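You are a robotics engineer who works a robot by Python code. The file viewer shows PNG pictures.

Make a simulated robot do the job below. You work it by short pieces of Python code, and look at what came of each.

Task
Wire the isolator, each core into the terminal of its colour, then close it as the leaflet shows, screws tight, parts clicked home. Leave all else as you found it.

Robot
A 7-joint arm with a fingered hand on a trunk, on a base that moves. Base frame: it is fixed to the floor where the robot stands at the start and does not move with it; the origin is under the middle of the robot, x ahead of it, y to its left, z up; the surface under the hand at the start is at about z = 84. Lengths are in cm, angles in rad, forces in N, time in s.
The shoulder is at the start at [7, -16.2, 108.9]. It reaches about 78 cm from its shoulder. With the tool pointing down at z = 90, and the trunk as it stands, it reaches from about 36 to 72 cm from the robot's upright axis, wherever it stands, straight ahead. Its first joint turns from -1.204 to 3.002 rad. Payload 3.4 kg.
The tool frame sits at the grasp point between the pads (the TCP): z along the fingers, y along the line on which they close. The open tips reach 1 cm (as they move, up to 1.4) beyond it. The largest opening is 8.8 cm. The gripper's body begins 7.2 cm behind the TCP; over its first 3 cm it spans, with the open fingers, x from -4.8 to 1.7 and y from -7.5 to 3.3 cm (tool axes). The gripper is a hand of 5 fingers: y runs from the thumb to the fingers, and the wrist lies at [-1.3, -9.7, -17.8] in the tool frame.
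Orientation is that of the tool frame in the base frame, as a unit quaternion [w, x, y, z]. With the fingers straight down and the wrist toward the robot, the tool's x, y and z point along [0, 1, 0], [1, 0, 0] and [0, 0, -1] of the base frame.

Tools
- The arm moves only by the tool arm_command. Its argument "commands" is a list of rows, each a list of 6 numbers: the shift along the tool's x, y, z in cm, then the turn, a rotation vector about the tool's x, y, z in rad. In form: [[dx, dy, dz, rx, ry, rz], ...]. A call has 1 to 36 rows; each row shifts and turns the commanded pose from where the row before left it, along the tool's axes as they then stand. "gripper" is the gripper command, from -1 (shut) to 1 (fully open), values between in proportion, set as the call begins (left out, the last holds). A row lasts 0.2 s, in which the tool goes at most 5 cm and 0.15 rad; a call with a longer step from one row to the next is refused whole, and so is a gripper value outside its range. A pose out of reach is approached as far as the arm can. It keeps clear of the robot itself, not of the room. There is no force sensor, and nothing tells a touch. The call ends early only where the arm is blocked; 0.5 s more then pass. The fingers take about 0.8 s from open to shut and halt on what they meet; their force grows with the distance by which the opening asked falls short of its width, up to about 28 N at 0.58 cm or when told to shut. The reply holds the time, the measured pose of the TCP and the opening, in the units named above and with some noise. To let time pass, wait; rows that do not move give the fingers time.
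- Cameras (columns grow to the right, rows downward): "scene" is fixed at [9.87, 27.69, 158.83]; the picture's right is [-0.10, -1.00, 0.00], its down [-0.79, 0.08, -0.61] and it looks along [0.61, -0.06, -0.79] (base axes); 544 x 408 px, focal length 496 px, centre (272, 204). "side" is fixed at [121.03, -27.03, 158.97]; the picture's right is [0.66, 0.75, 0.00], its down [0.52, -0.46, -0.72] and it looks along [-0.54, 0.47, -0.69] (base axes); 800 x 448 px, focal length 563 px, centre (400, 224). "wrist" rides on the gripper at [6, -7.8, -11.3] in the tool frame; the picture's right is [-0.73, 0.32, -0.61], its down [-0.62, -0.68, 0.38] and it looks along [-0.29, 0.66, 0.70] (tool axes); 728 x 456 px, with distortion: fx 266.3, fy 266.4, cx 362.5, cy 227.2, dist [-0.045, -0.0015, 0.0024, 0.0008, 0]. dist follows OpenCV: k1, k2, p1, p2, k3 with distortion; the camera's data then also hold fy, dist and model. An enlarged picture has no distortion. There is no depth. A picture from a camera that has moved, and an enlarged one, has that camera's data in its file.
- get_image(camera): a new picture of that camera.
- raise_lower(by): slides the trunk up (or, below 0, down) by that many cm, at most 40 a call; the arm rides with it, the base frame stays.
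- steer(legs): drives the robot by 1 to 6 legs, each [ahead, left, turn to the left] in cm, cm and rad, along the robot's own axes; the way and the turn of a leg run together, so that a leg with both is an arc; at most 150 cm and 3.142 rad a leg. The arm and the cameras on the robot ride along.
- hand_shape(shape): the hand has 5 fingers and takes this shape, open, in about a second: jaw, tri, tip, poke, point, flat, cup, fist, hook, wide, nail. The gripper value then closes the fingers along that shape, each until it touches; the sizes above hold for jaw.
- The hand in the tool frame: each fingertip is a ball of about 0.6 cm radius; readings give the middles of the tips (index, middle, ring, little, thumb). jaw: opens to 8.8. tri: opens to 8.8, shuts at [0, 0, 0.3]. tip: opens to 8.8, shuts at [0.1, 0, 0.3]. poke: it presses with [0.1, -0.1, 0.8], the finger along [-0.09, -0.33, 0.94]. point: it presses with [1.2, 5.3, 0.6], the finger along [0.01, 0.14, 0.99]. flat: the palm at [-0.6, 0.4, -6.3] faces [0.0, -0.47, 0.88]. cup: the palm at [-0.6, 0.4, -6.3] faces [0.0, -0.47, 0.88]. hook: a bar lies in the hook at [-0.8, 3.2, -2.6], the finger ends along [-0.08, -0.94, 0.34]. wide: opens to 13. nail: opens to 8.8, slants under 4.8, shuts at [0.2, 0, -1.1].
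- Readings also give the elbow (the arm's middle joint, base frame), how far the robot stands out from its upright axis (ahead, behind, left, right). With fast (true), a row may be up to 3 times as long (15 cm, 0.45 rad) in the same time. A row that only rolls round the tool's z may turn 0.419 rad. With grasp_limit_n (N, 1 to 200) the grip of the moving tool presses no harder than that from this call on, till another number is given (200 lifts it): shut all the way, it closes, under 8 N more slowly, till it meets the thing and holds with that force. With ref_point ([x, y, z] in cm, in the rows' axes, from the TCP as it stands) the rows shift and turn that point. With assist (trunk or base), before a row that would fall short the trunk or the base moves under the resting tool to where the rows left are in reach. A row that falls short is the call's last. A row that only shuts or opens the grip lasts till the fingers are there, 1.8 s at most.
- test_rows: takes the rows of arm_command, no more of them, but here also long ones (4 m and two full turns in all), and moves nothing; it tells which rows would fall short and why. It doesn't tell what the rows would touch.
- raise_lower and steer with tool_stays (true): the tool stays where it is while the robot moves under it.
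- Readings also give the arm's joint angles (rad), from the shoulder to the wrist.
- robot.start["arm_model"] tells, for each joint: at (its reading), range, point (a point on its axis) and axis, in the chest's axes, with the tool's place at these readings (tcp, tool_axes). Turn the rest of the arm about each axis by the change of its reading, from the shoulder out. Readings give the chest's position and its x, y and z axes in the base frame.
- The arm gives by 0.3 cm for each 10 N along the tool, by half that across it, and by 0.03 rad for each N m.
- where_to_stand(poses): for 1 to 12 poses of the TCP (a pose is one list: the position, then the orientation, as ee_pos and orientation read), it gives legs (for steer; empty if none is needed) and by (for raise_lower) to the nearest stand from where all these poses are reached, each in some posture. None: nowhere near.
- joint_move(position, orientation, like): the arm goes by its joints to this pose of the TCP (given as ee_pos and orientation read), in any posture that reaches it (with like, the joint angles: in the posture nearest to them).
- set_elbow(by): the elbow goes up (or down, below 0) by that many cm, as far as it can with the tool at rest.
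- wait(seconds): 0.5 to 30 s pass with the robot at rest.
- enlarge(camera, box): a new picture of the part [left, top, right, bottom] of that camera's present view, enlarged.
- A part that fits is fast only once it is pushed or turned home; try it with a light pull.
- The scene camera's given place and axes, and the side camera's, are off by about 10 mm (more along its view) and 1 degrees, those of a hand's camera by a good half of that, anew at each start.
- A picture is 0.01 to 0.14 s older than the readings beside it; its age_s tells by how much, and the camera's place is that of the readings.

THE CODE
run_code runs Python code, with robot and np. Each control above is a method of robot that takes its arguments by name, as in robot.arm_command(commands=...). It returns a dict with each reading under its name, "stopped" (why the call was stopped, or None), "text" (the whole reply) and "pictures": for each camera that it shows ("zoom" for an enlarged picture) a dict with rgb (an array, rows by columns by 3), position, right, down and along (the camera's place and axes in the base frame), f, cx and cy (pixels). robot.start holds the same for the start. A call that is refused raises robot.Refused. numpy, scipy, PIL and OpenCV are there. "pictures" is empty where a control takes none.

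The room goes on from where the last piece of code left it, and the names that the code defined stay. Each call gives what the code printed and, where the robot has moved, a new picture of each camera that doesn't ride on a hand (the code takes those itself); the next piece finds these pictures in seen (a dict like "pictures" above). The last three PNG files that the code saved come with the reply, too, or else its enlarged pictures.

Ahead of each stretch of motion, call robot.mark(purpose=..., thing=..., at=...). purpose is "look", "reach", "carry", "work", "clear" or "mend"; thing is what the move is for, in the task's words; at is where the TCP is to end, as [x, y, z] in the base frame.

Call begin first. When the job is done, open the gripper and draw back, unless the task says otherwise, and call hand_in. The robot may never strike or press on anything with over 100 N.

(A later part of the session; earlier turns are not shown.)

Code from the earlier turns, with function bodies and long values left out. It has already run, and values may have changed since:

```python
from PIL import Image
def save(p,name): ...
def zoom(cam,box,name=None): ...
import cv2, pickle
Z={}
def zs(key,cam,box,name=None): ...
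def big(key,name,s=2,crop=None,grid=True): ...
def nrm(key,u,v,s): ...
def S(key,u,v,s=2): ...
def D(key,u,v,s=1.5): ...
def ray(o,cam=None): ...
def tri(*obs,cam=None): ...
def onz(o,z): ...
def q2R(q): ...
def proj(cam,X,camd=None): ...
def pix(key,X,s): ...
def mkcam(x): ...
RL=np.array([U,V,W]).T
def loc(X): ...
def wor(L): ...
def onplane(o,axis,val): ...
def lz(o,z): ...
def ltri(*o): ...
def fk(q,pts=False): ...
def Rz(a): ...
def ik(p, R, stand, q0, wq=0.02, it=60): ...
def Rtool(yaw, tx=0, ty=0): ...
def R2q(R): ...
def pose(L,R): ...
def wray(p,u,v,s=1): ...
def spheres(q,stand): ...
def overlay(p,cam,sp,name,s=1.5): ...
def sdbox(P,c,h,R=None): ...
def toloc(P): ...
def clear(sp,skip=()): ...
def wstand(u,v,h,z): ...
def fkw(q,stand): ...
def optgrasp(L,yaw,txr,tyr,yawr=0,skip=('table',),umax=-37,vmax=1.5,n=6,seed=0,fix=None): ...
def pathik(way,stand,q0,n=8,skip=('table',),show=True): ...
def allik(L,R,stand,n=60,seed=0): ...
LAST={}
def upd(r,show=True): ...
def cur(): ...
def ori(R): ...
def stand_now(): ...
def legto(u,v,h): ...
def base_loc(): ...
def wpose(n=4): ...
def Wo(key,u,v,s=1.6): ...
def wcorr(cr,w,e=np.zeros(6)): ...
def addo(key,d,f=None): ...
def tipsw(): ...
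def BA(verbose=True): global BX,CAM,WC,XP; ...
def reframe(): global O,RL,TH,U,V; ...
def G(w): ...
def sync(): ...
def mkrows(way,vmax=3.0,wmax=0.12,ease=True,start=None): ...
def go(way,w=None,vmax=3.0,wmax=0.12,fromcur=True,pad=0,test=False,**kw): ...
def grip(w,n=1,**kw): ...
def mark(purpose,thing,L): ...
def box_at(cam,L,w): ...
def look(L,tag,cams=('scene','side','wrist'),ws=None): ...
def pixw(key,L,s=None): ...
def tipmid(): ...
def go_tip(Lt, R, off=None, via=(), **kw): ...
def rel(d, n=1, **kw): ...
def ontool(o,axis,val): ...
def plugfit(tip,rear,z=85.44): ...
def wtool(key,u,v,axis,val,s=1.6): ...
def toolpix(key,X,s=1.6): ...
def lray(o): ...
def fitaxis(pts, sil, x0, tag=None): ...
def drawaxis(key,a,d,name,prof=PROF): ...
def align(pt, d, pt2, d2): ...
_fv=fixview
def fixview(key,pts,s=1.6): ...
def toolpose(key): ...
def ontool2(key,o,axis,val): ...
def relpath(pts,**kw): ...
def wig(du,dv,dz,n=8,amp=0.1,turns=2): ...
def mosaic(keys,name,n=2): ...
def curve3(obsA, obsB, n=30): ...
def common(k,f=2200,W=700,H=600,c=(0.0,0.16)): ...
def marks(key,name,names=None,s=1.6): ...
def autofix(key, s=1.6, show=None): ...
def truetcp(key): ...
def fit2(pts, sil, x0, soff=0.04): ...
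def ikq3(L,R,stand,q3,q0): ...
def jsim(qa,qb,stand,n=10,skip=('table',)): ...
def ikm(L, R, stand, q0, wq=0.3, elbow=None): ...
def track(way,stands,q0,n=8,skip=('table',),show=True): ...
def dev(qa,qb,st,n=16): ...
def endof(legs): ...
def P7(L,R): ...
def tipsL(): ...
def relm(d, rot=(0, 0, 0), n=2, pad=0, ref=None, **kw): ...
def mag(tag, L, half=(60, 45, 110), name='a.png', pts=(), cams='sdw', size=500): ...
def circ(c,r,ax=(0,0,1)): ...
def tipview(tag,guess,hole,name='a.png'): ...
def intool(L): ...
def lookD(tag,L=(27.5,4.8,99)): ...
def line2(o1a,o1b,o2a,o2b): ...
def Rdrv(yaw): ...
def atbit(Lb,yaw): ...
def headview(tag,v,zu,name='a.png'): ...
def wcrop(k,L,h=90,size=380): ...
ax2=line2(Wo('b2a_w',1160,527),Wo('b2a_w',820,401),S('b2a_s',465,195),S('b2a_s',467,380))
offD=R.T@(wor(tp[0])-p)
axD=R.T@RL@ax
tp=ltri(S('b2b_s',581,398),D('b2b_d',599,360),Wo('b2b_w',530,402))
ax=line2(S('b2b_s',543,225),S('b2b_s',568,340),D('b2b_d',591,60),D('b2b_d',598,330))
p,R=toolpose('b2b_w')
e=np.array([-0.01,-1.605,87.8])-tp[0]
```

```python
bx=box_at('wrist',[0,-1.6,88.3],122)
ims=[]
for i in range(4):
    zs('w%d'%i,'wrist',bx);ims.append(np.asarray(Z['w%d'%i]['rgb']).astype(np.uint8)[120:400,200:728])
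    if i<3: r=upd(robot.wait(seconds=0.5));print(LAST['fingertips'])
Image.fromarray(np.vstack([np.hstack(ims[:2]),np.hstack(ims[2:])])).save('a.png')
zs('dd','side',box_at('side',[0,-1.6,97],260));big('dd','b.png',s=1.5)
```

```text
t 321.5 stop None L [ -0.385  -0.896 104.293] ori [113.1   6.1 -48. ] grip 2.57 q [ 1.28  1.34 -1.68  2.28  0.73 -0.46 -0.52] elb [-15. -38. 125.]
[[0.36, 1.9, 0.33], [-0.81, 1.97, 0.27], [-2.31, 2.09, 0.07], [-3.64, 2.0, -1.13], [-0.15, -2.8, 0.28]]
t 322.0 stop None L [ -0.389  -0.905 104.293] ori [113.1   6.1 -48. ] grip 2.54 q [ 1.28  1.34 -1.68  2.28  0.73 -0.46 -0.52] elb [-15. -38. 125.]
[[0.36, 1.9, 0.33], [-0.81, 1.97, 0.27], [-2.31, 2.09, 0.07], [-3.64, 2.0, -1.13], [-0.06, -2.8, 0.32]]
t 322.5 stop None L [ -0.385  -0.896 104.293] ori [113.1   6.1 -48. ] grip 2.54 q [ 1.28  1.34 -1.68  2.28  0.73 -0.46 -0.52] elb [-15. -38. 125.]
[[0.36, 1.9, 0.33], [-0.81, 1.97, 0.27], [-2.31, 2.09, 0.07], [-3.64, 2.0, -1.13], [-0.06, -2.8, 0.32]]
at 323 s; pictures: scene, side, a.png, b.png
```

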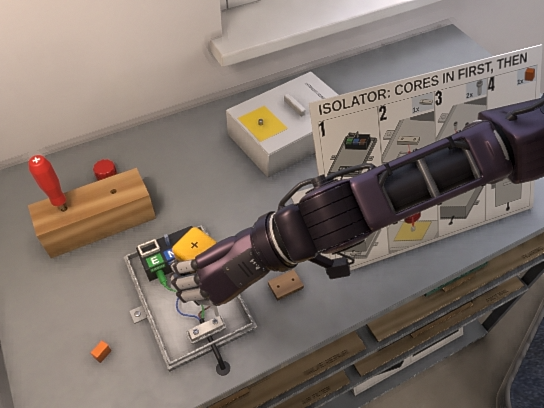

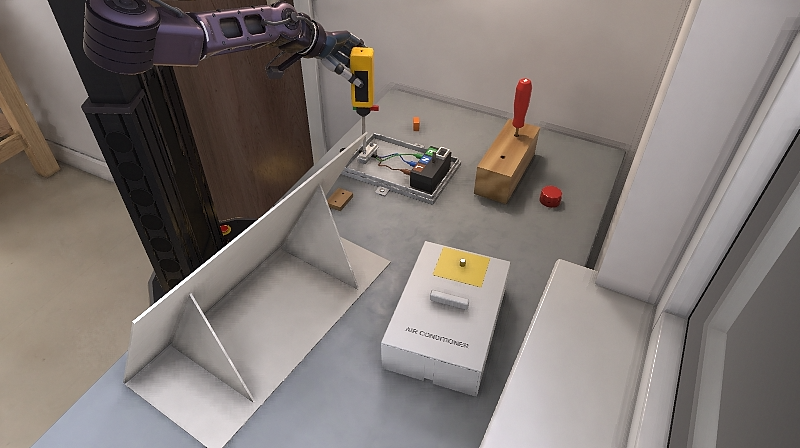

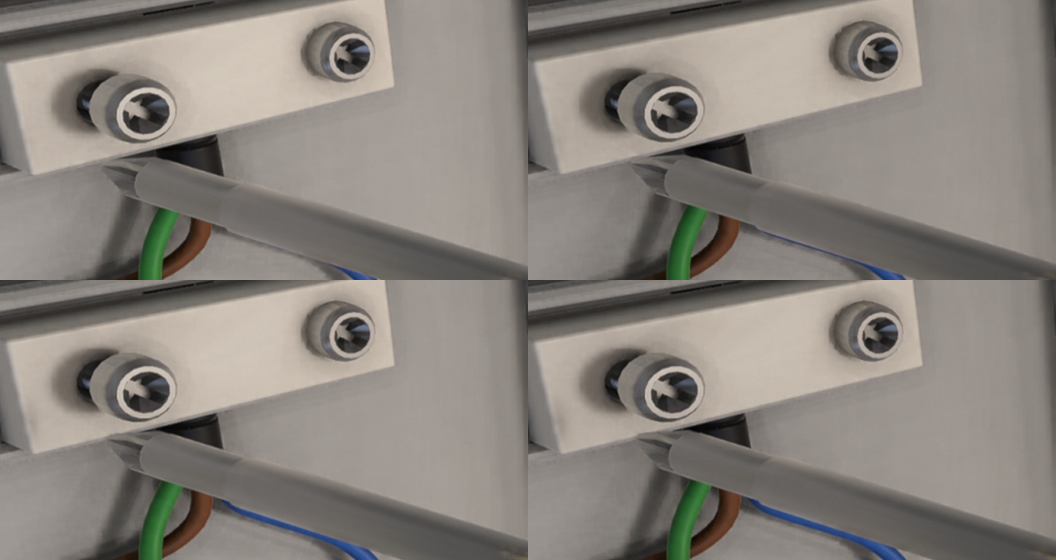

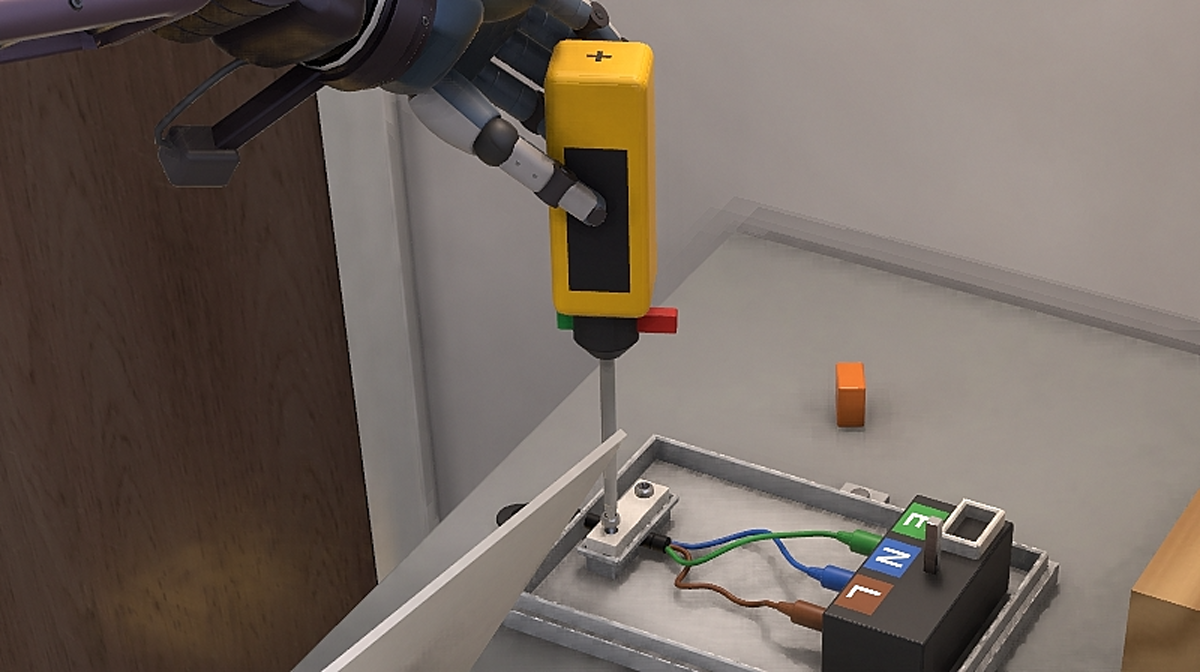

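```python
look([0,-1.6,88.3],'b2d',ws={'wrist':122})
```

```text
at 323 s; pictures: a.png, b.png, c.png
```

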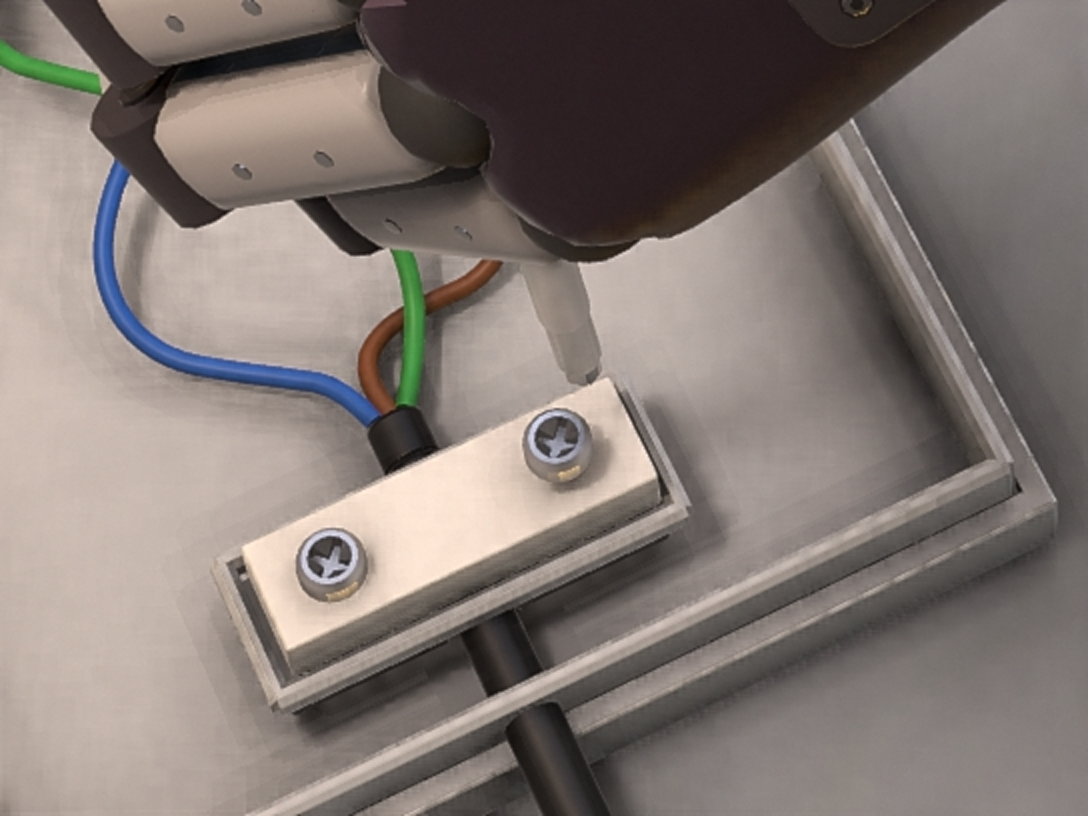

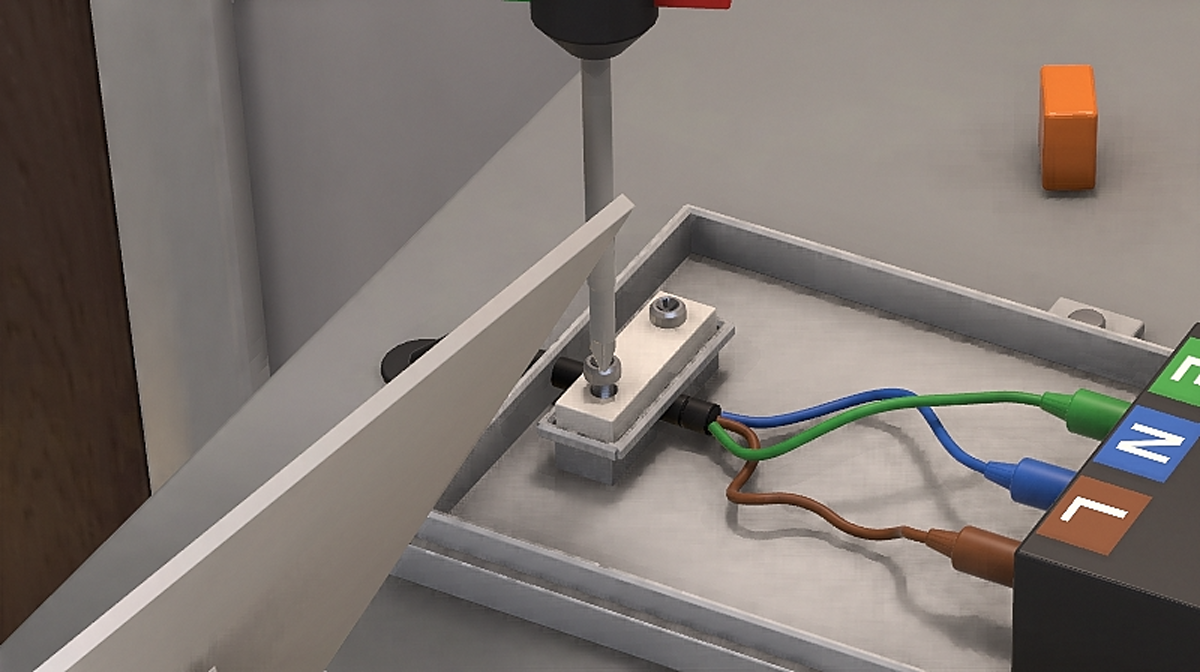

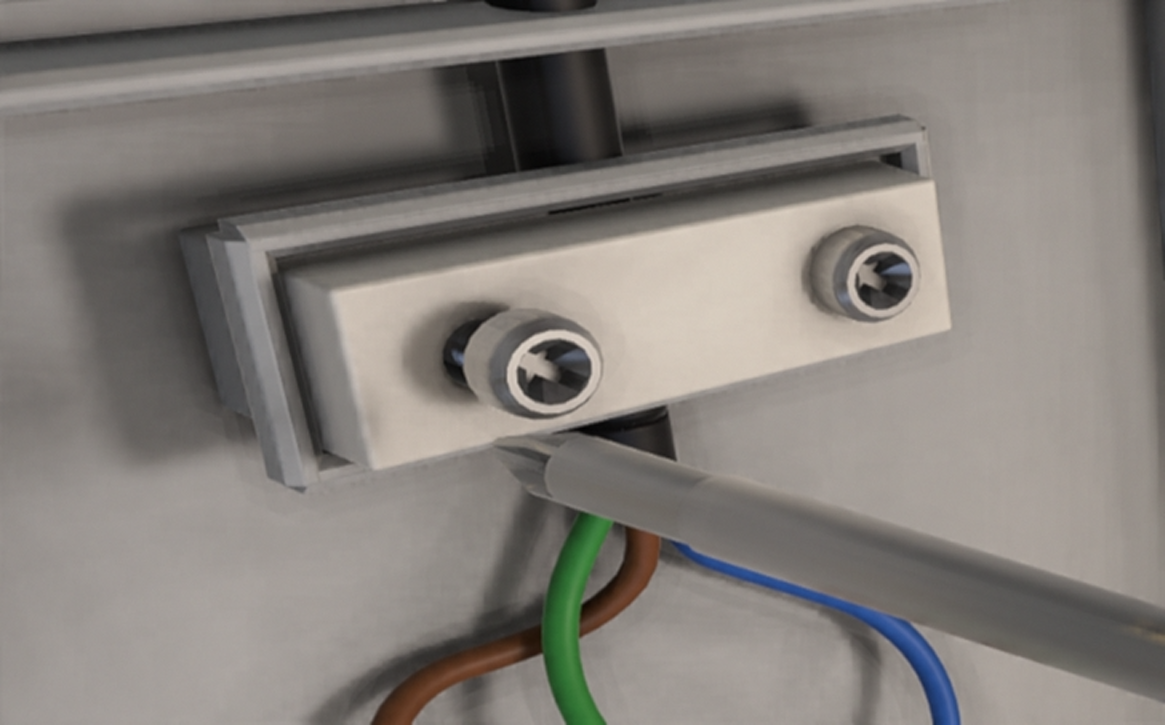

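```python
_fv('b2d_w',{'sL':(883,280),'sR':(552,372)},1.6)
tp=ltri(S('b2d_s',588,378),D('b2d_d',603,367),Wo('b2d_w',501,449));print(tp)
ax=line2(S('b2d_s',551,268),S('b2d_s',580,360),D('b2d_d',596,60),D('b2d_d',603,340));ax2=line2(Wo('b2d_w',1160,651),Wo('b2d_w',575,469),D('b2d_d',596,60),D('b2d_d',603,340));print(ax,ax2)
p,R=toolpose('b2d_w');print(R.T@(wor(tp[0])-p),R.T@RL@ax)
e=np.array([-0.01,-1.605,87.8])-tp[0];print(e)
axm=(ax+ax2)/2;rot=np.degrees(np.cross(axm,[0,0,-1.]));print(rot)
relm(e,rot=rot*0.8,ref=tp[0],n=3,pad=2)
look([0,-1.6,88.3],'b2e',ws={'wrist':122});print(LAST['fingertips'])
```

```text
view fix [-0.046  0.035 -0.006] res [-0.5 -0.3  0.5 -0.1]
(array([ 0.402, -2.26 , 87.949]), np.float64(0.025))
[ 0.019 -0.068 -0.998] [ 0.023 -0.074 -0.997]
[12.084  0.074 11.107] [0.75  0.035 0.66 ]
[-0.412  0.655 -0.149]
[4.043 1.187 0.   ]
t 323.6 stop None L [ -0.656  -1.109 104.103] ori [113.    2.9 -48.4] grip 2.56 q [ 1.25  1.36 -1.68  2.27  0.73 -0.38 -0.52] elb [-16. -38. 125.]
[[0.36, 1.9, 0.33], [-0.81, 1.97, 0.27], [-2.16, 1.98, -0.02], [-3.61, 1.91, -1.07], [0.02, -2.8, 0.34]]
at 324 s; pictures: scene, side, a.png, b.png, c.png
```

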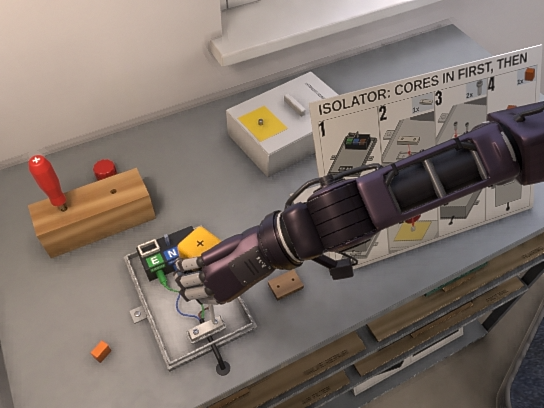

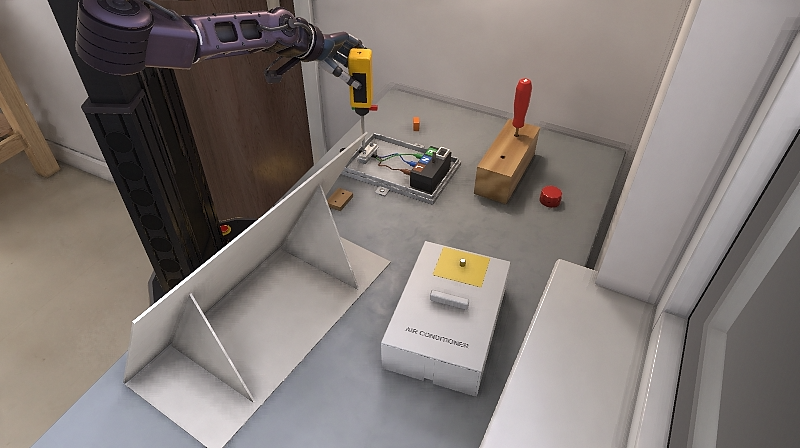

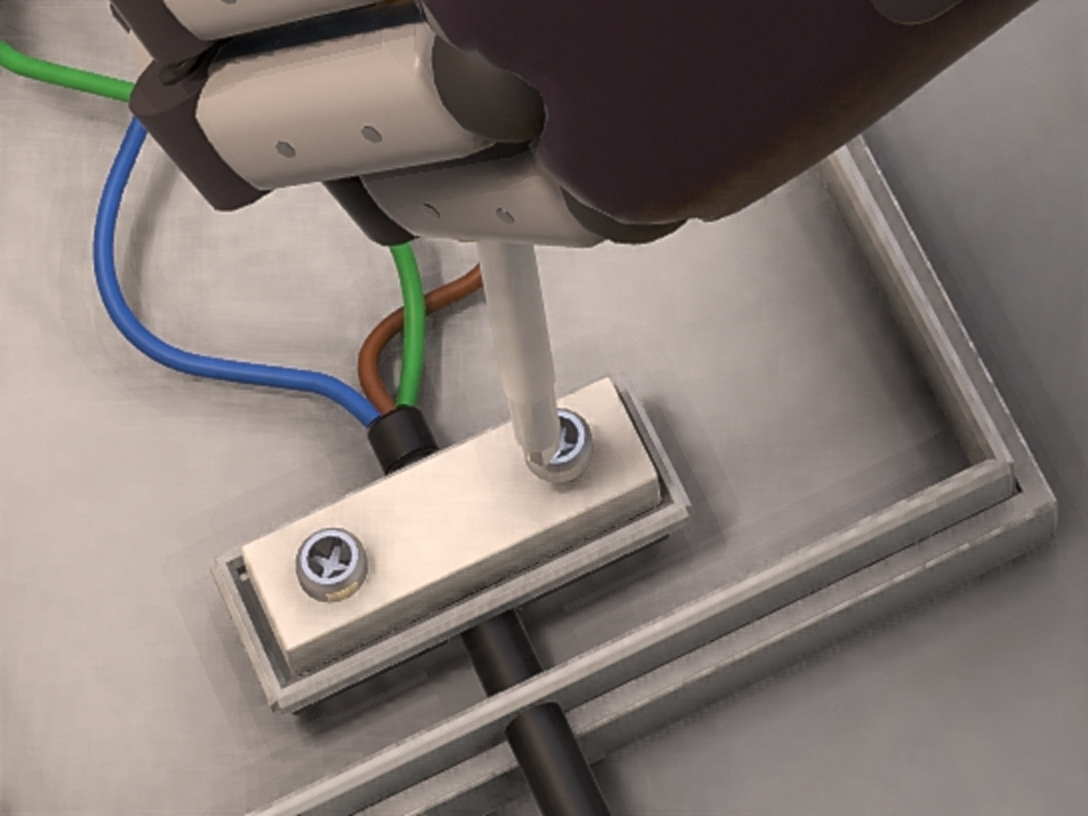

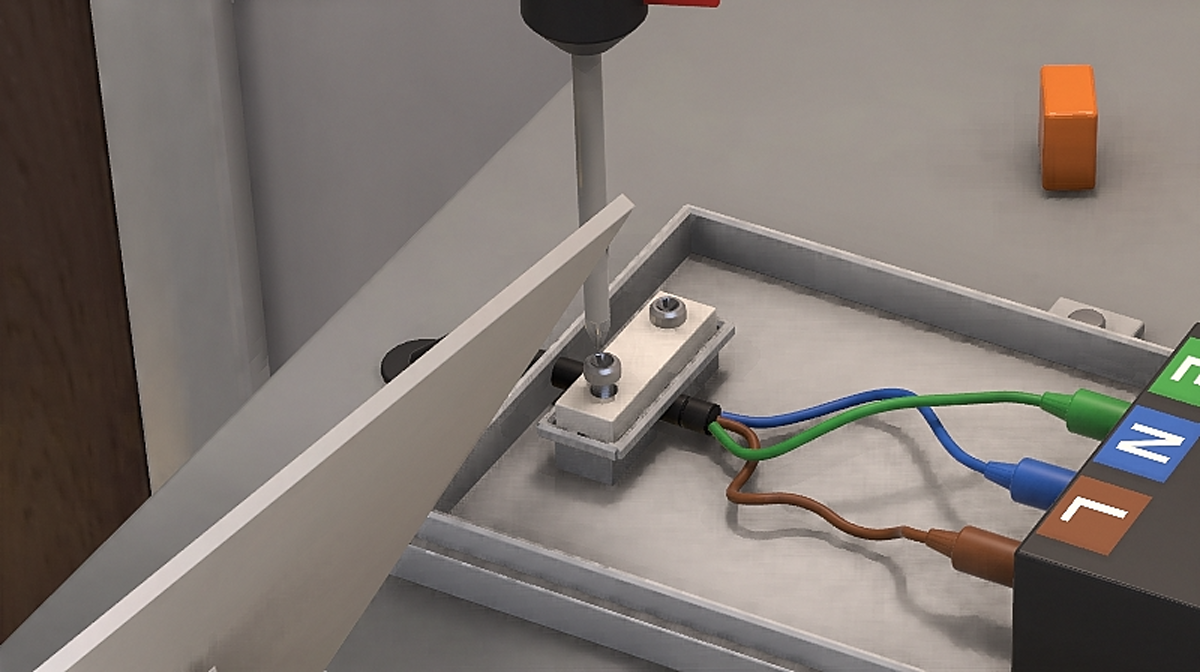

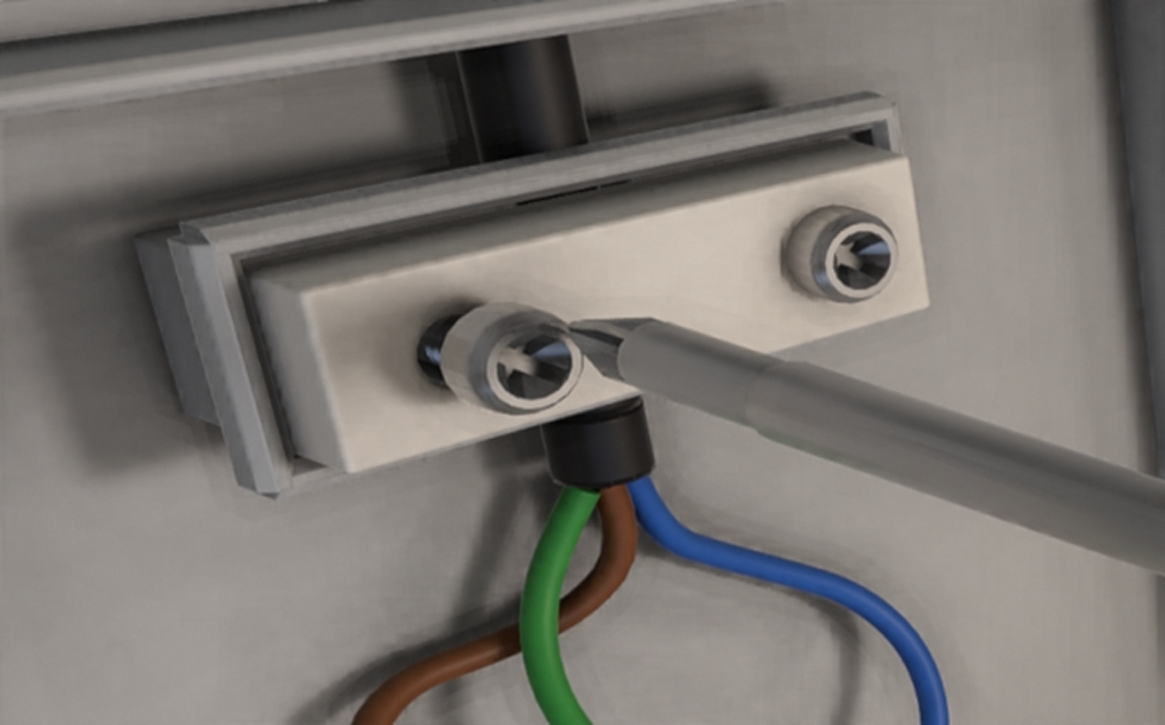

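```python
_fv('b2e_w',{'sL':(861,258),'sR':(534,367)},1.6)
tp=ltri(S('b2e_s',539,462),D('b2e_d',598,347),Wo('b2e_w',576,327));print(tp)
p,R=toolpose('b2e_w');print(R.T@(wor(tp[0])-p))
look([0,-1.6,88.3],'b2f',ws={'wrist':122})
mag('b2f',[0,-1.6,87.7],pts=[(tp[0],(255,0,0)),(circ([-0.01,-1.605,87.59],0.27),(0,255,0))],half=(60,40,130),name='d.png')
```

```text
view fix [-0.007  0.079  0.042] res [ 0.2  0.7  0.3 -0.8]
(array([-0.269, -1.275, 87.684]), np.float64(0.028))
[12.118  0.528 11.17 ]
at 324 s; pictures: b.png, c.png, d.png
```

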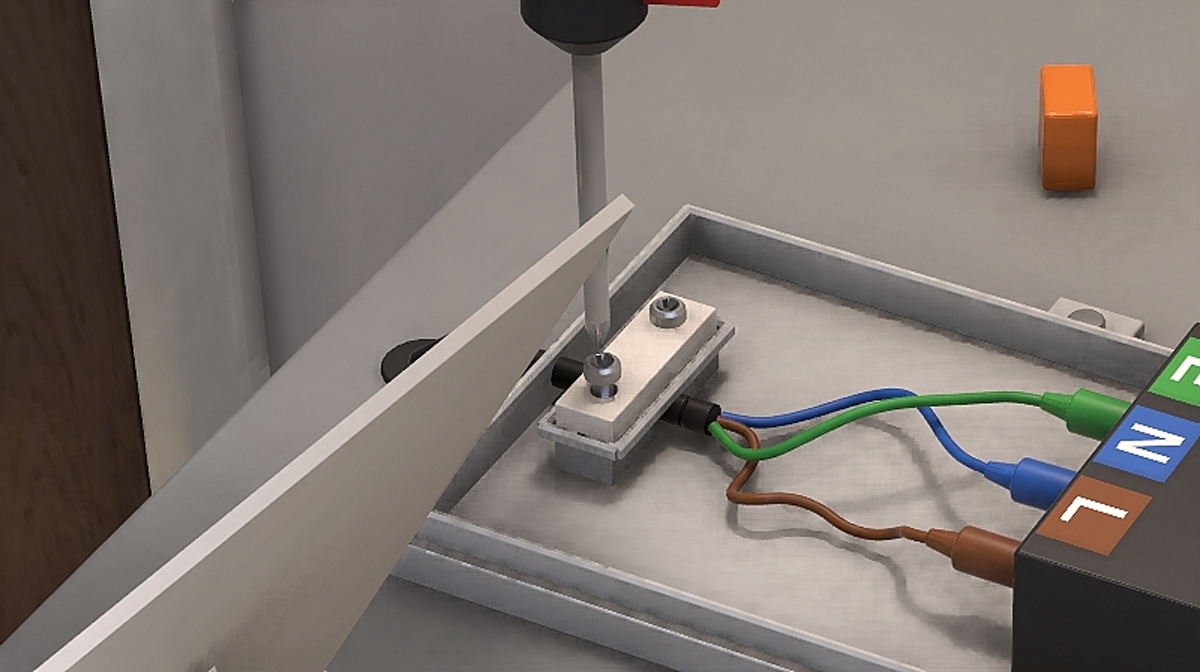

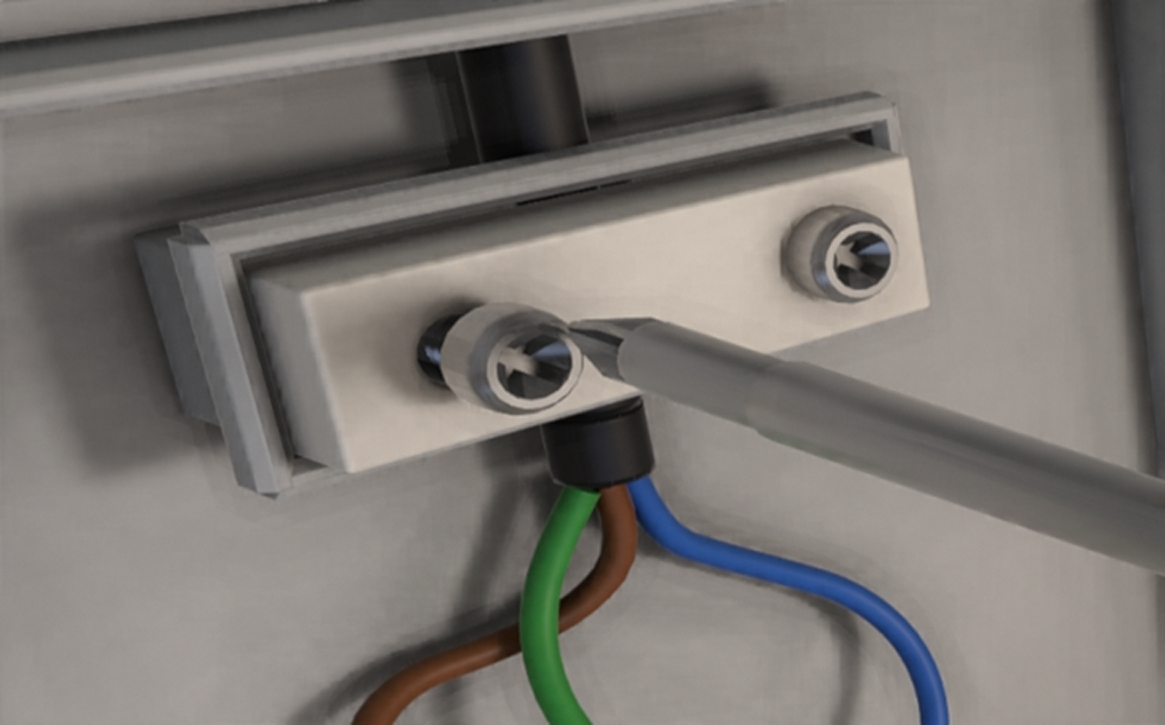

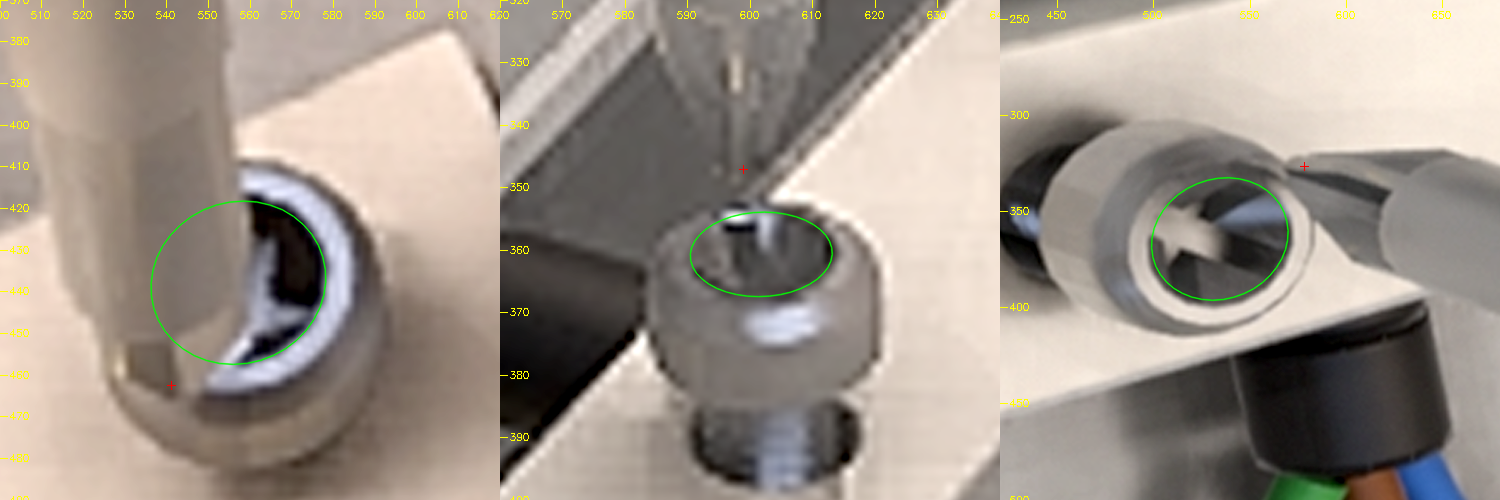

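```python
mark('work','screw',loc(cur()[0])+[0.25,-0.32,-1.4])
relpath([[0.13,-0.16,0.04],[0.25,-0.32,0.0],[0.25,-0.32,-0.12],[0.25,-0.32,-0.26],[0.25,-0.32,-0.26]])
look([0,-1.6,88.3],'b2g',ws={'wrist':122});print(LAST['fingertips'])
headview('b2g',-1.605,87.2,'d.png')
```

```text
t 325.1 stop None L [ -0.58   -1.454 103.783] ori [113.1   2.9 -48.4] grip 2.57 q [ 1.25  1.37 -1.68  2.26  0.73 -0.36 -0.53] elb [-16. -38. 125.]
[[0.51, 2.03, 0.29], [-0.81, 1.97, 0.27], [-2.16, 1.98, -0.02], [-3.61, 1.84, -1.02], [0.02, -2.8, 0.34]]
at 325 s; pictures: scene, side, b.png, c.png, d.png
```

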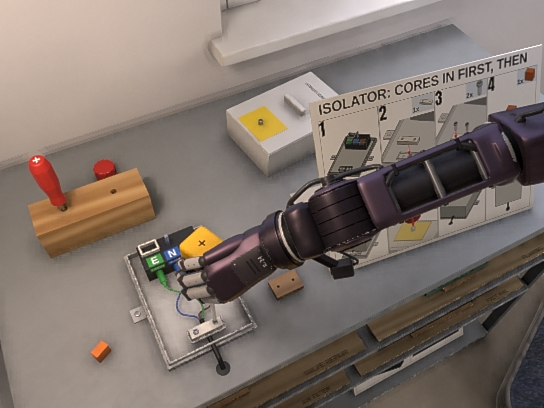

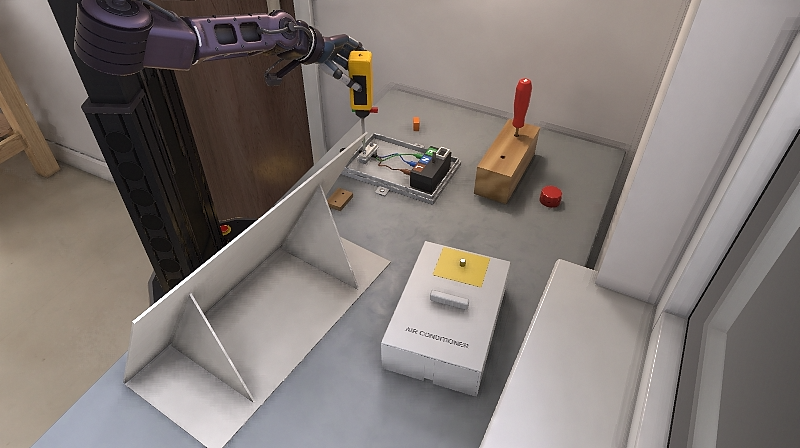

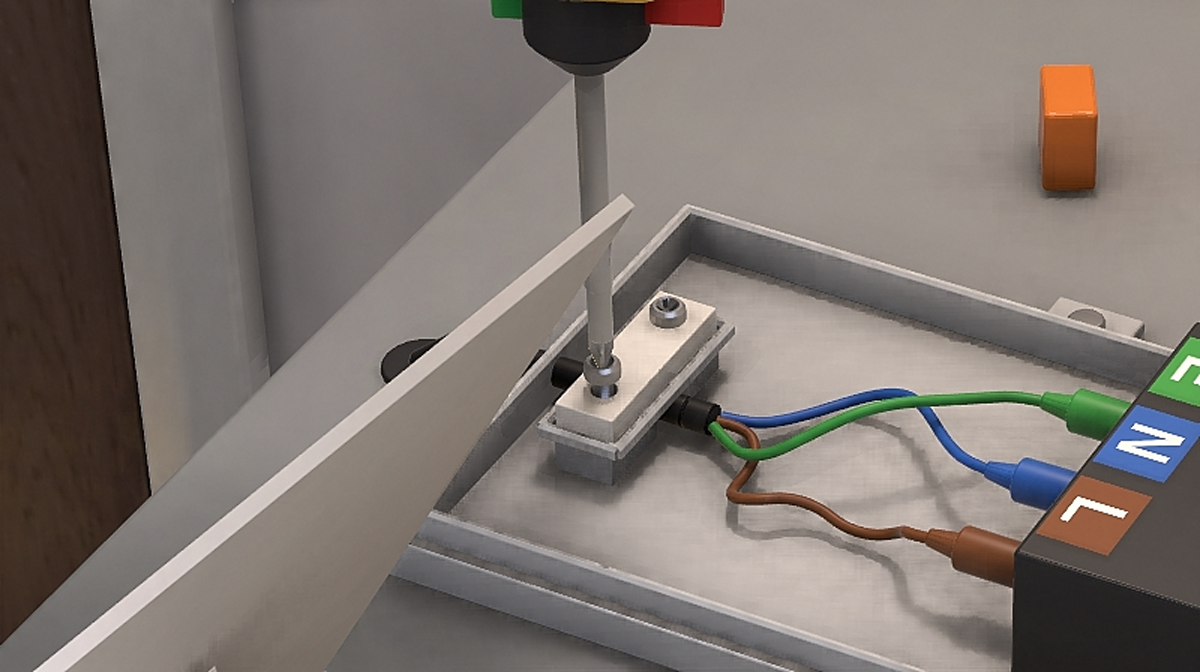

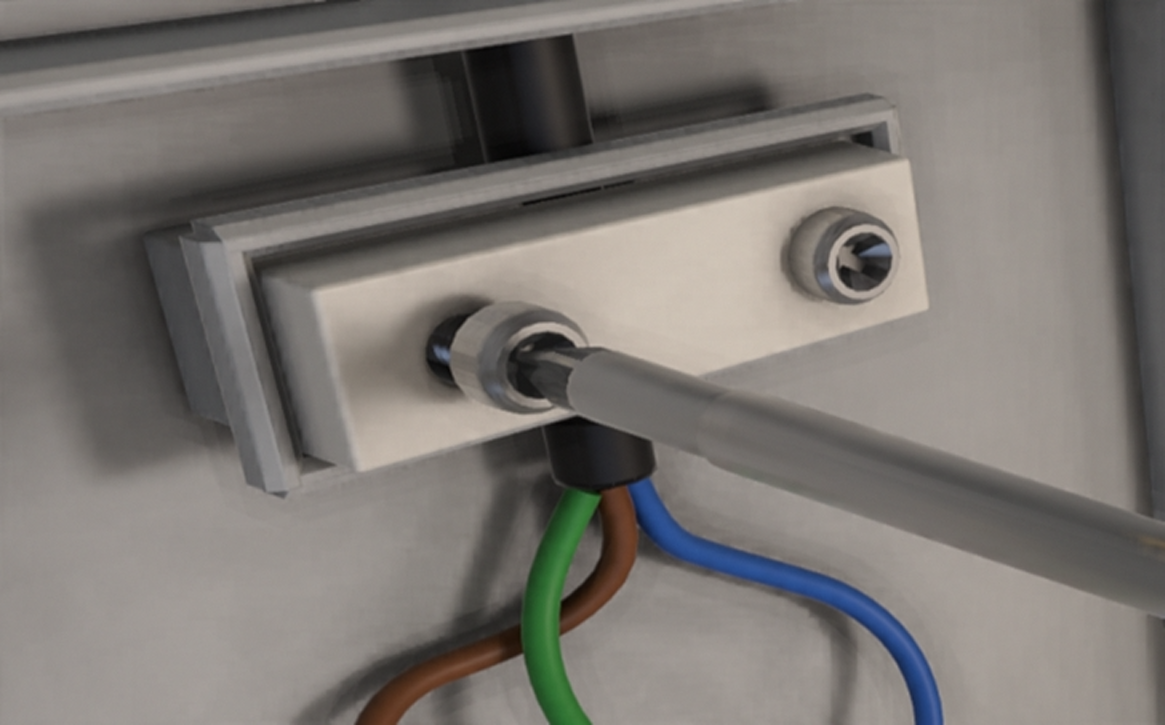

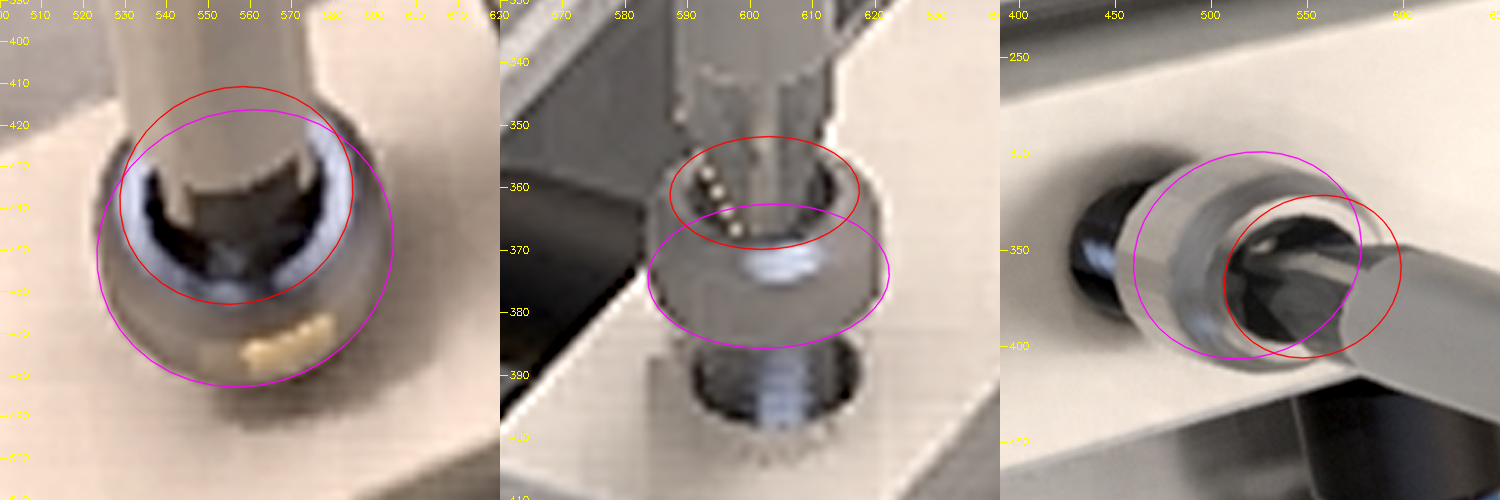

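```python
zs_=list(np.linspace(0.3,1.15,14))+[1.15]*10
relpath([[0,0,-z] for z in zs_])
look([0,-1.6,88.3],'b2h',ws={'wrist':122});print(LAST['fingertips'])
headview('b2h',-1.605,86.79,'d.png')
```

```text
t 330.3 stop None L [ -0.756  -1.274 103.223] ori [113.5   2.8 -48.9] grip 2.63 q [ 1.22  1.36 -1.68  2.25  0.68 -0.34 -0.5 ] elb [-16. -38. 125.]
[[0.44, 1.9, 0.23], [-0.95, 1.97, 0.12], [-2.16, 1.98, -0.02], [-3.61, 1.84, -1.02], [-0.06, -2.87, 0.3]]
at 333 s; pictures: scene, side, b.png, c.png, d.png
```

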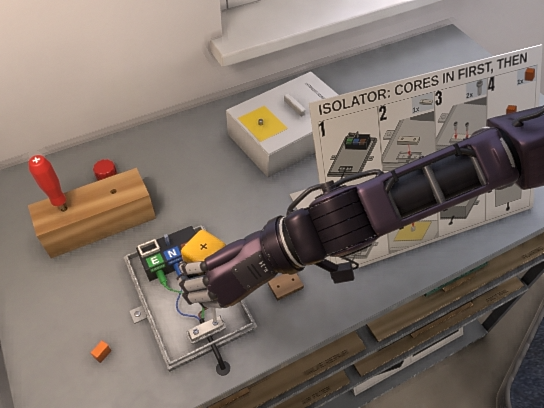

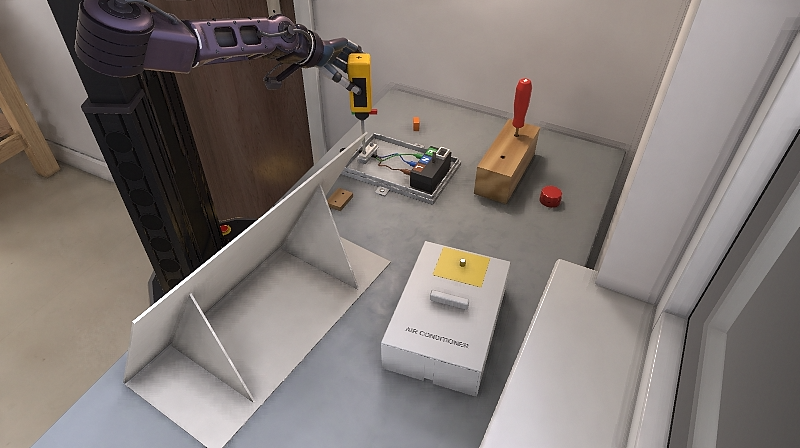

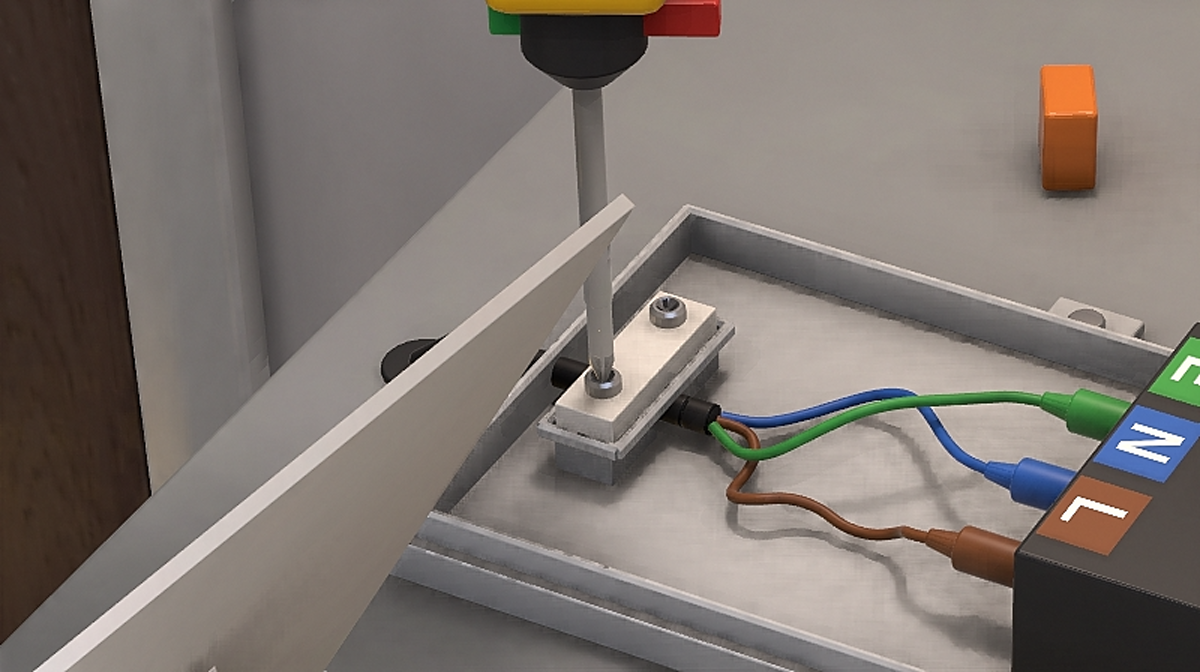

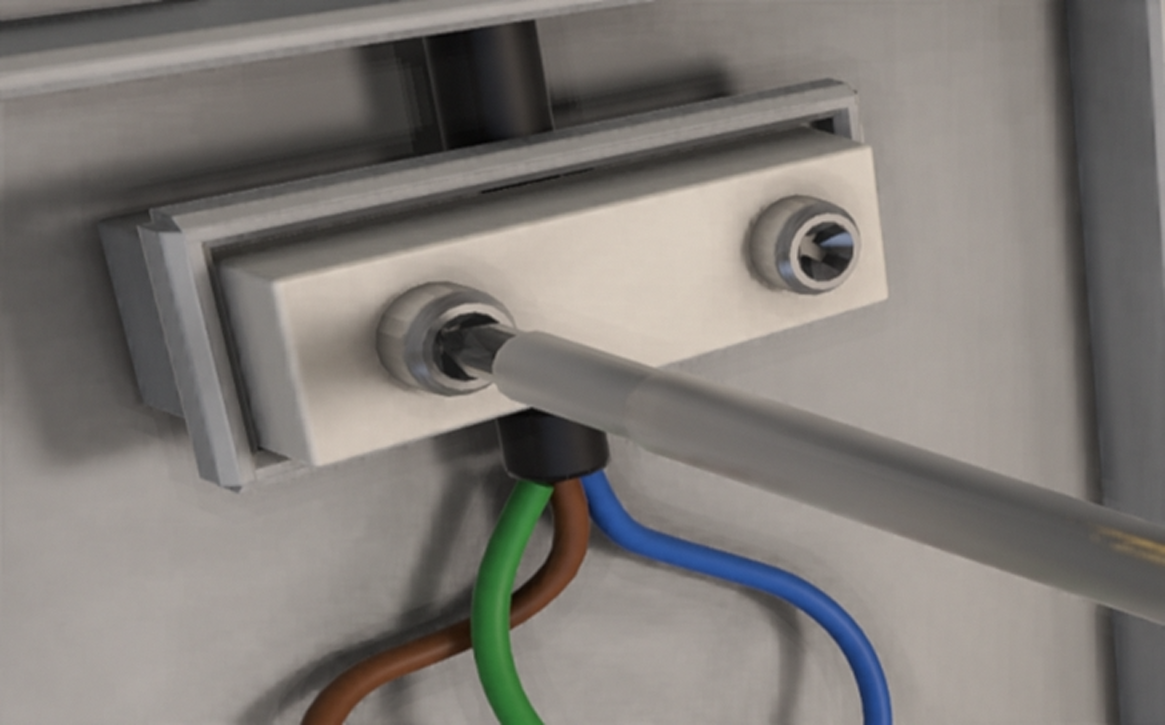

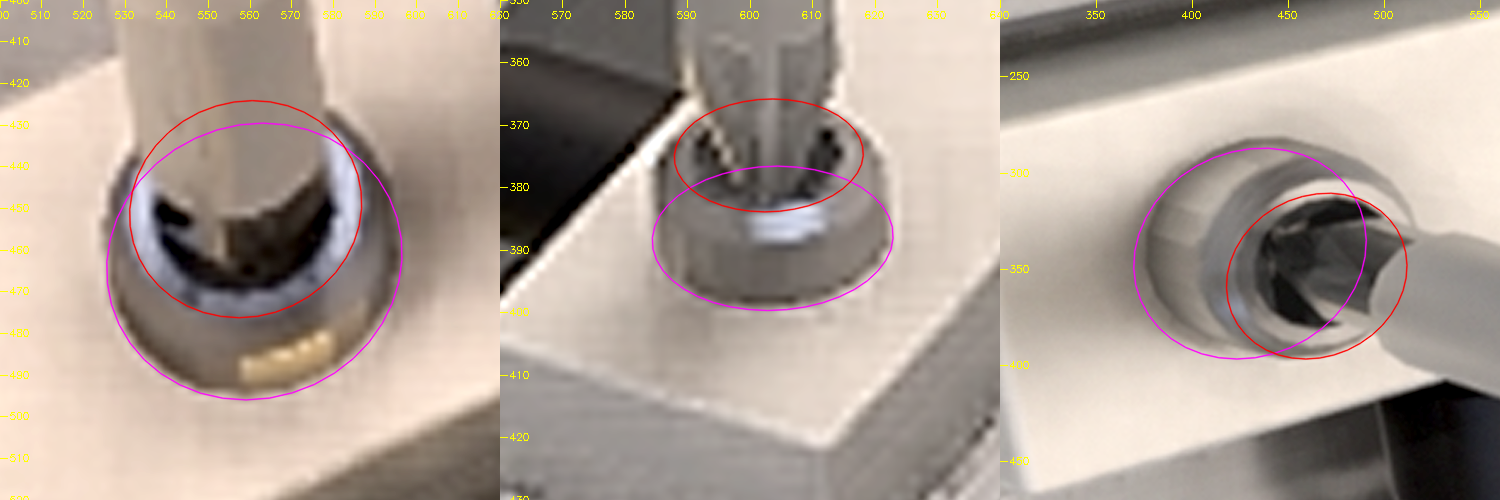

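```python
bx=box_at('wrist',[0,-1.6,87.3],122)
zs('t1','wrist',bx)
relpath([[0,0,-0.12],[0,0,-0.25]]+[[0,0,-0.25]]*5)
zs('t2','wrist',bx);zs('t3','wrist',bx)
Image.fromarray(np.hstack([wcrop(k,[0,-1.6,87.2]) for k in ('b2h_w','t1','t2','t3')])).save('a.png')
print(LAST['fingertips'])
```

```text
t 335.8 stop None L [ -0.667  -1.321 103.133] ori [113.4   3.1 -48.9] grip 2.82 q [ 1.21  1.36 -1.68  2.25  0.67 -0.34 -0.5 ] elb [-16. -38. 125.]
[[0.35, 1.88, 0.27], [-0.95, 1.97, 0.12], [-2.16, 1.98, -0.02], [-3.61, 1.84, -1.02], [-0.06, -2.87, 0.3]]
at 337 s; pictures: scene, side, a.png
```

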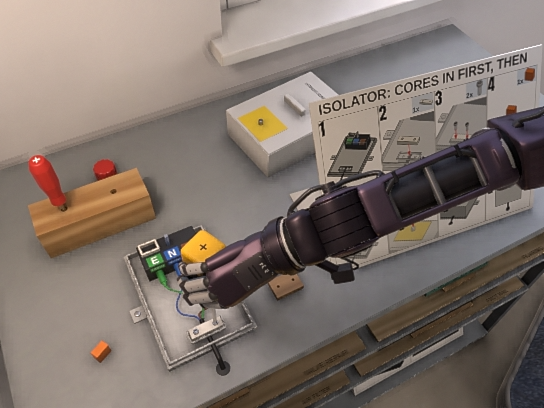

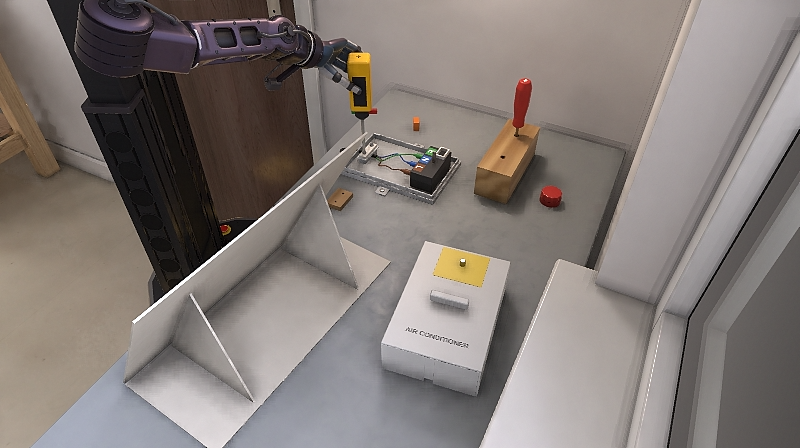

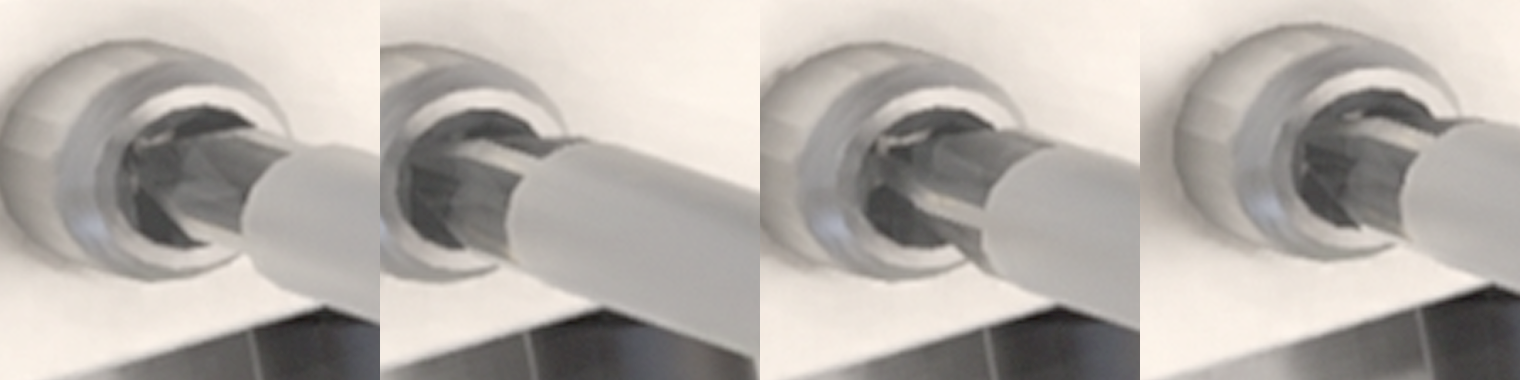

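```python
ims=[];ts=[]
for k in ('u1','u2','u3'):
    r=robot.enlarge(camera='wrist',box=bx);Z[k]=r['pictures']['zoom'];Z[k]['cam']='wrist';ts.append(r.get('time'))
    ims.append(np.asarray(Z[k]['rgb']).astype(float).mean(2))
u,v=(pixw('u1',[0,-1.6,87.3])/1.6).astype(int)
sl=(slice(v-35,v+35),slice(u-45,u+45))
df=[np.abs(cv2.GaussianBlur(ims[i][sl]-ims[i+1][sl],(0,0),1.2)).max() for i in range(2)];print(ts,df)
if max(df)>10:
    relpath([[0,0,0.35],[0,0,0.7]])
Image.fromarray(np.hstack([wcrop(k,[0,-1.6,87.2]) for k in ('t3','u1','u2','u3')])).save('a.png')
zs('b2i_s','scene',box_at('scene',[0,0,87.3],92));zs('b2i_d','side',box_at('side',[0,0,87.3],134))
mag('b2i',[0,0,87.2],half=(180,80,200),pts=[(circ([-0.01,1.59,87.14],0.36),(255,0,0)),(circ([-0.015,-1.607,87.14],0.36),(255,0,0))],name='b.png',cams='sd',size=700)
```

```text
[None, None, None] [np.float64(86.81504547531459), np.float64(104.403240322206)]
t 340.7 stop None L [ -0.518  -1.565 103.133] ori [113.1   3.1 -48.2] grip 2.74 q [ 1.23  1.36 -1.68  2.25  0.71 -0.36 -0.52] elb [-16. -38. 125.]
at 341 s; pictures: scene, side, a.png, b.png
```

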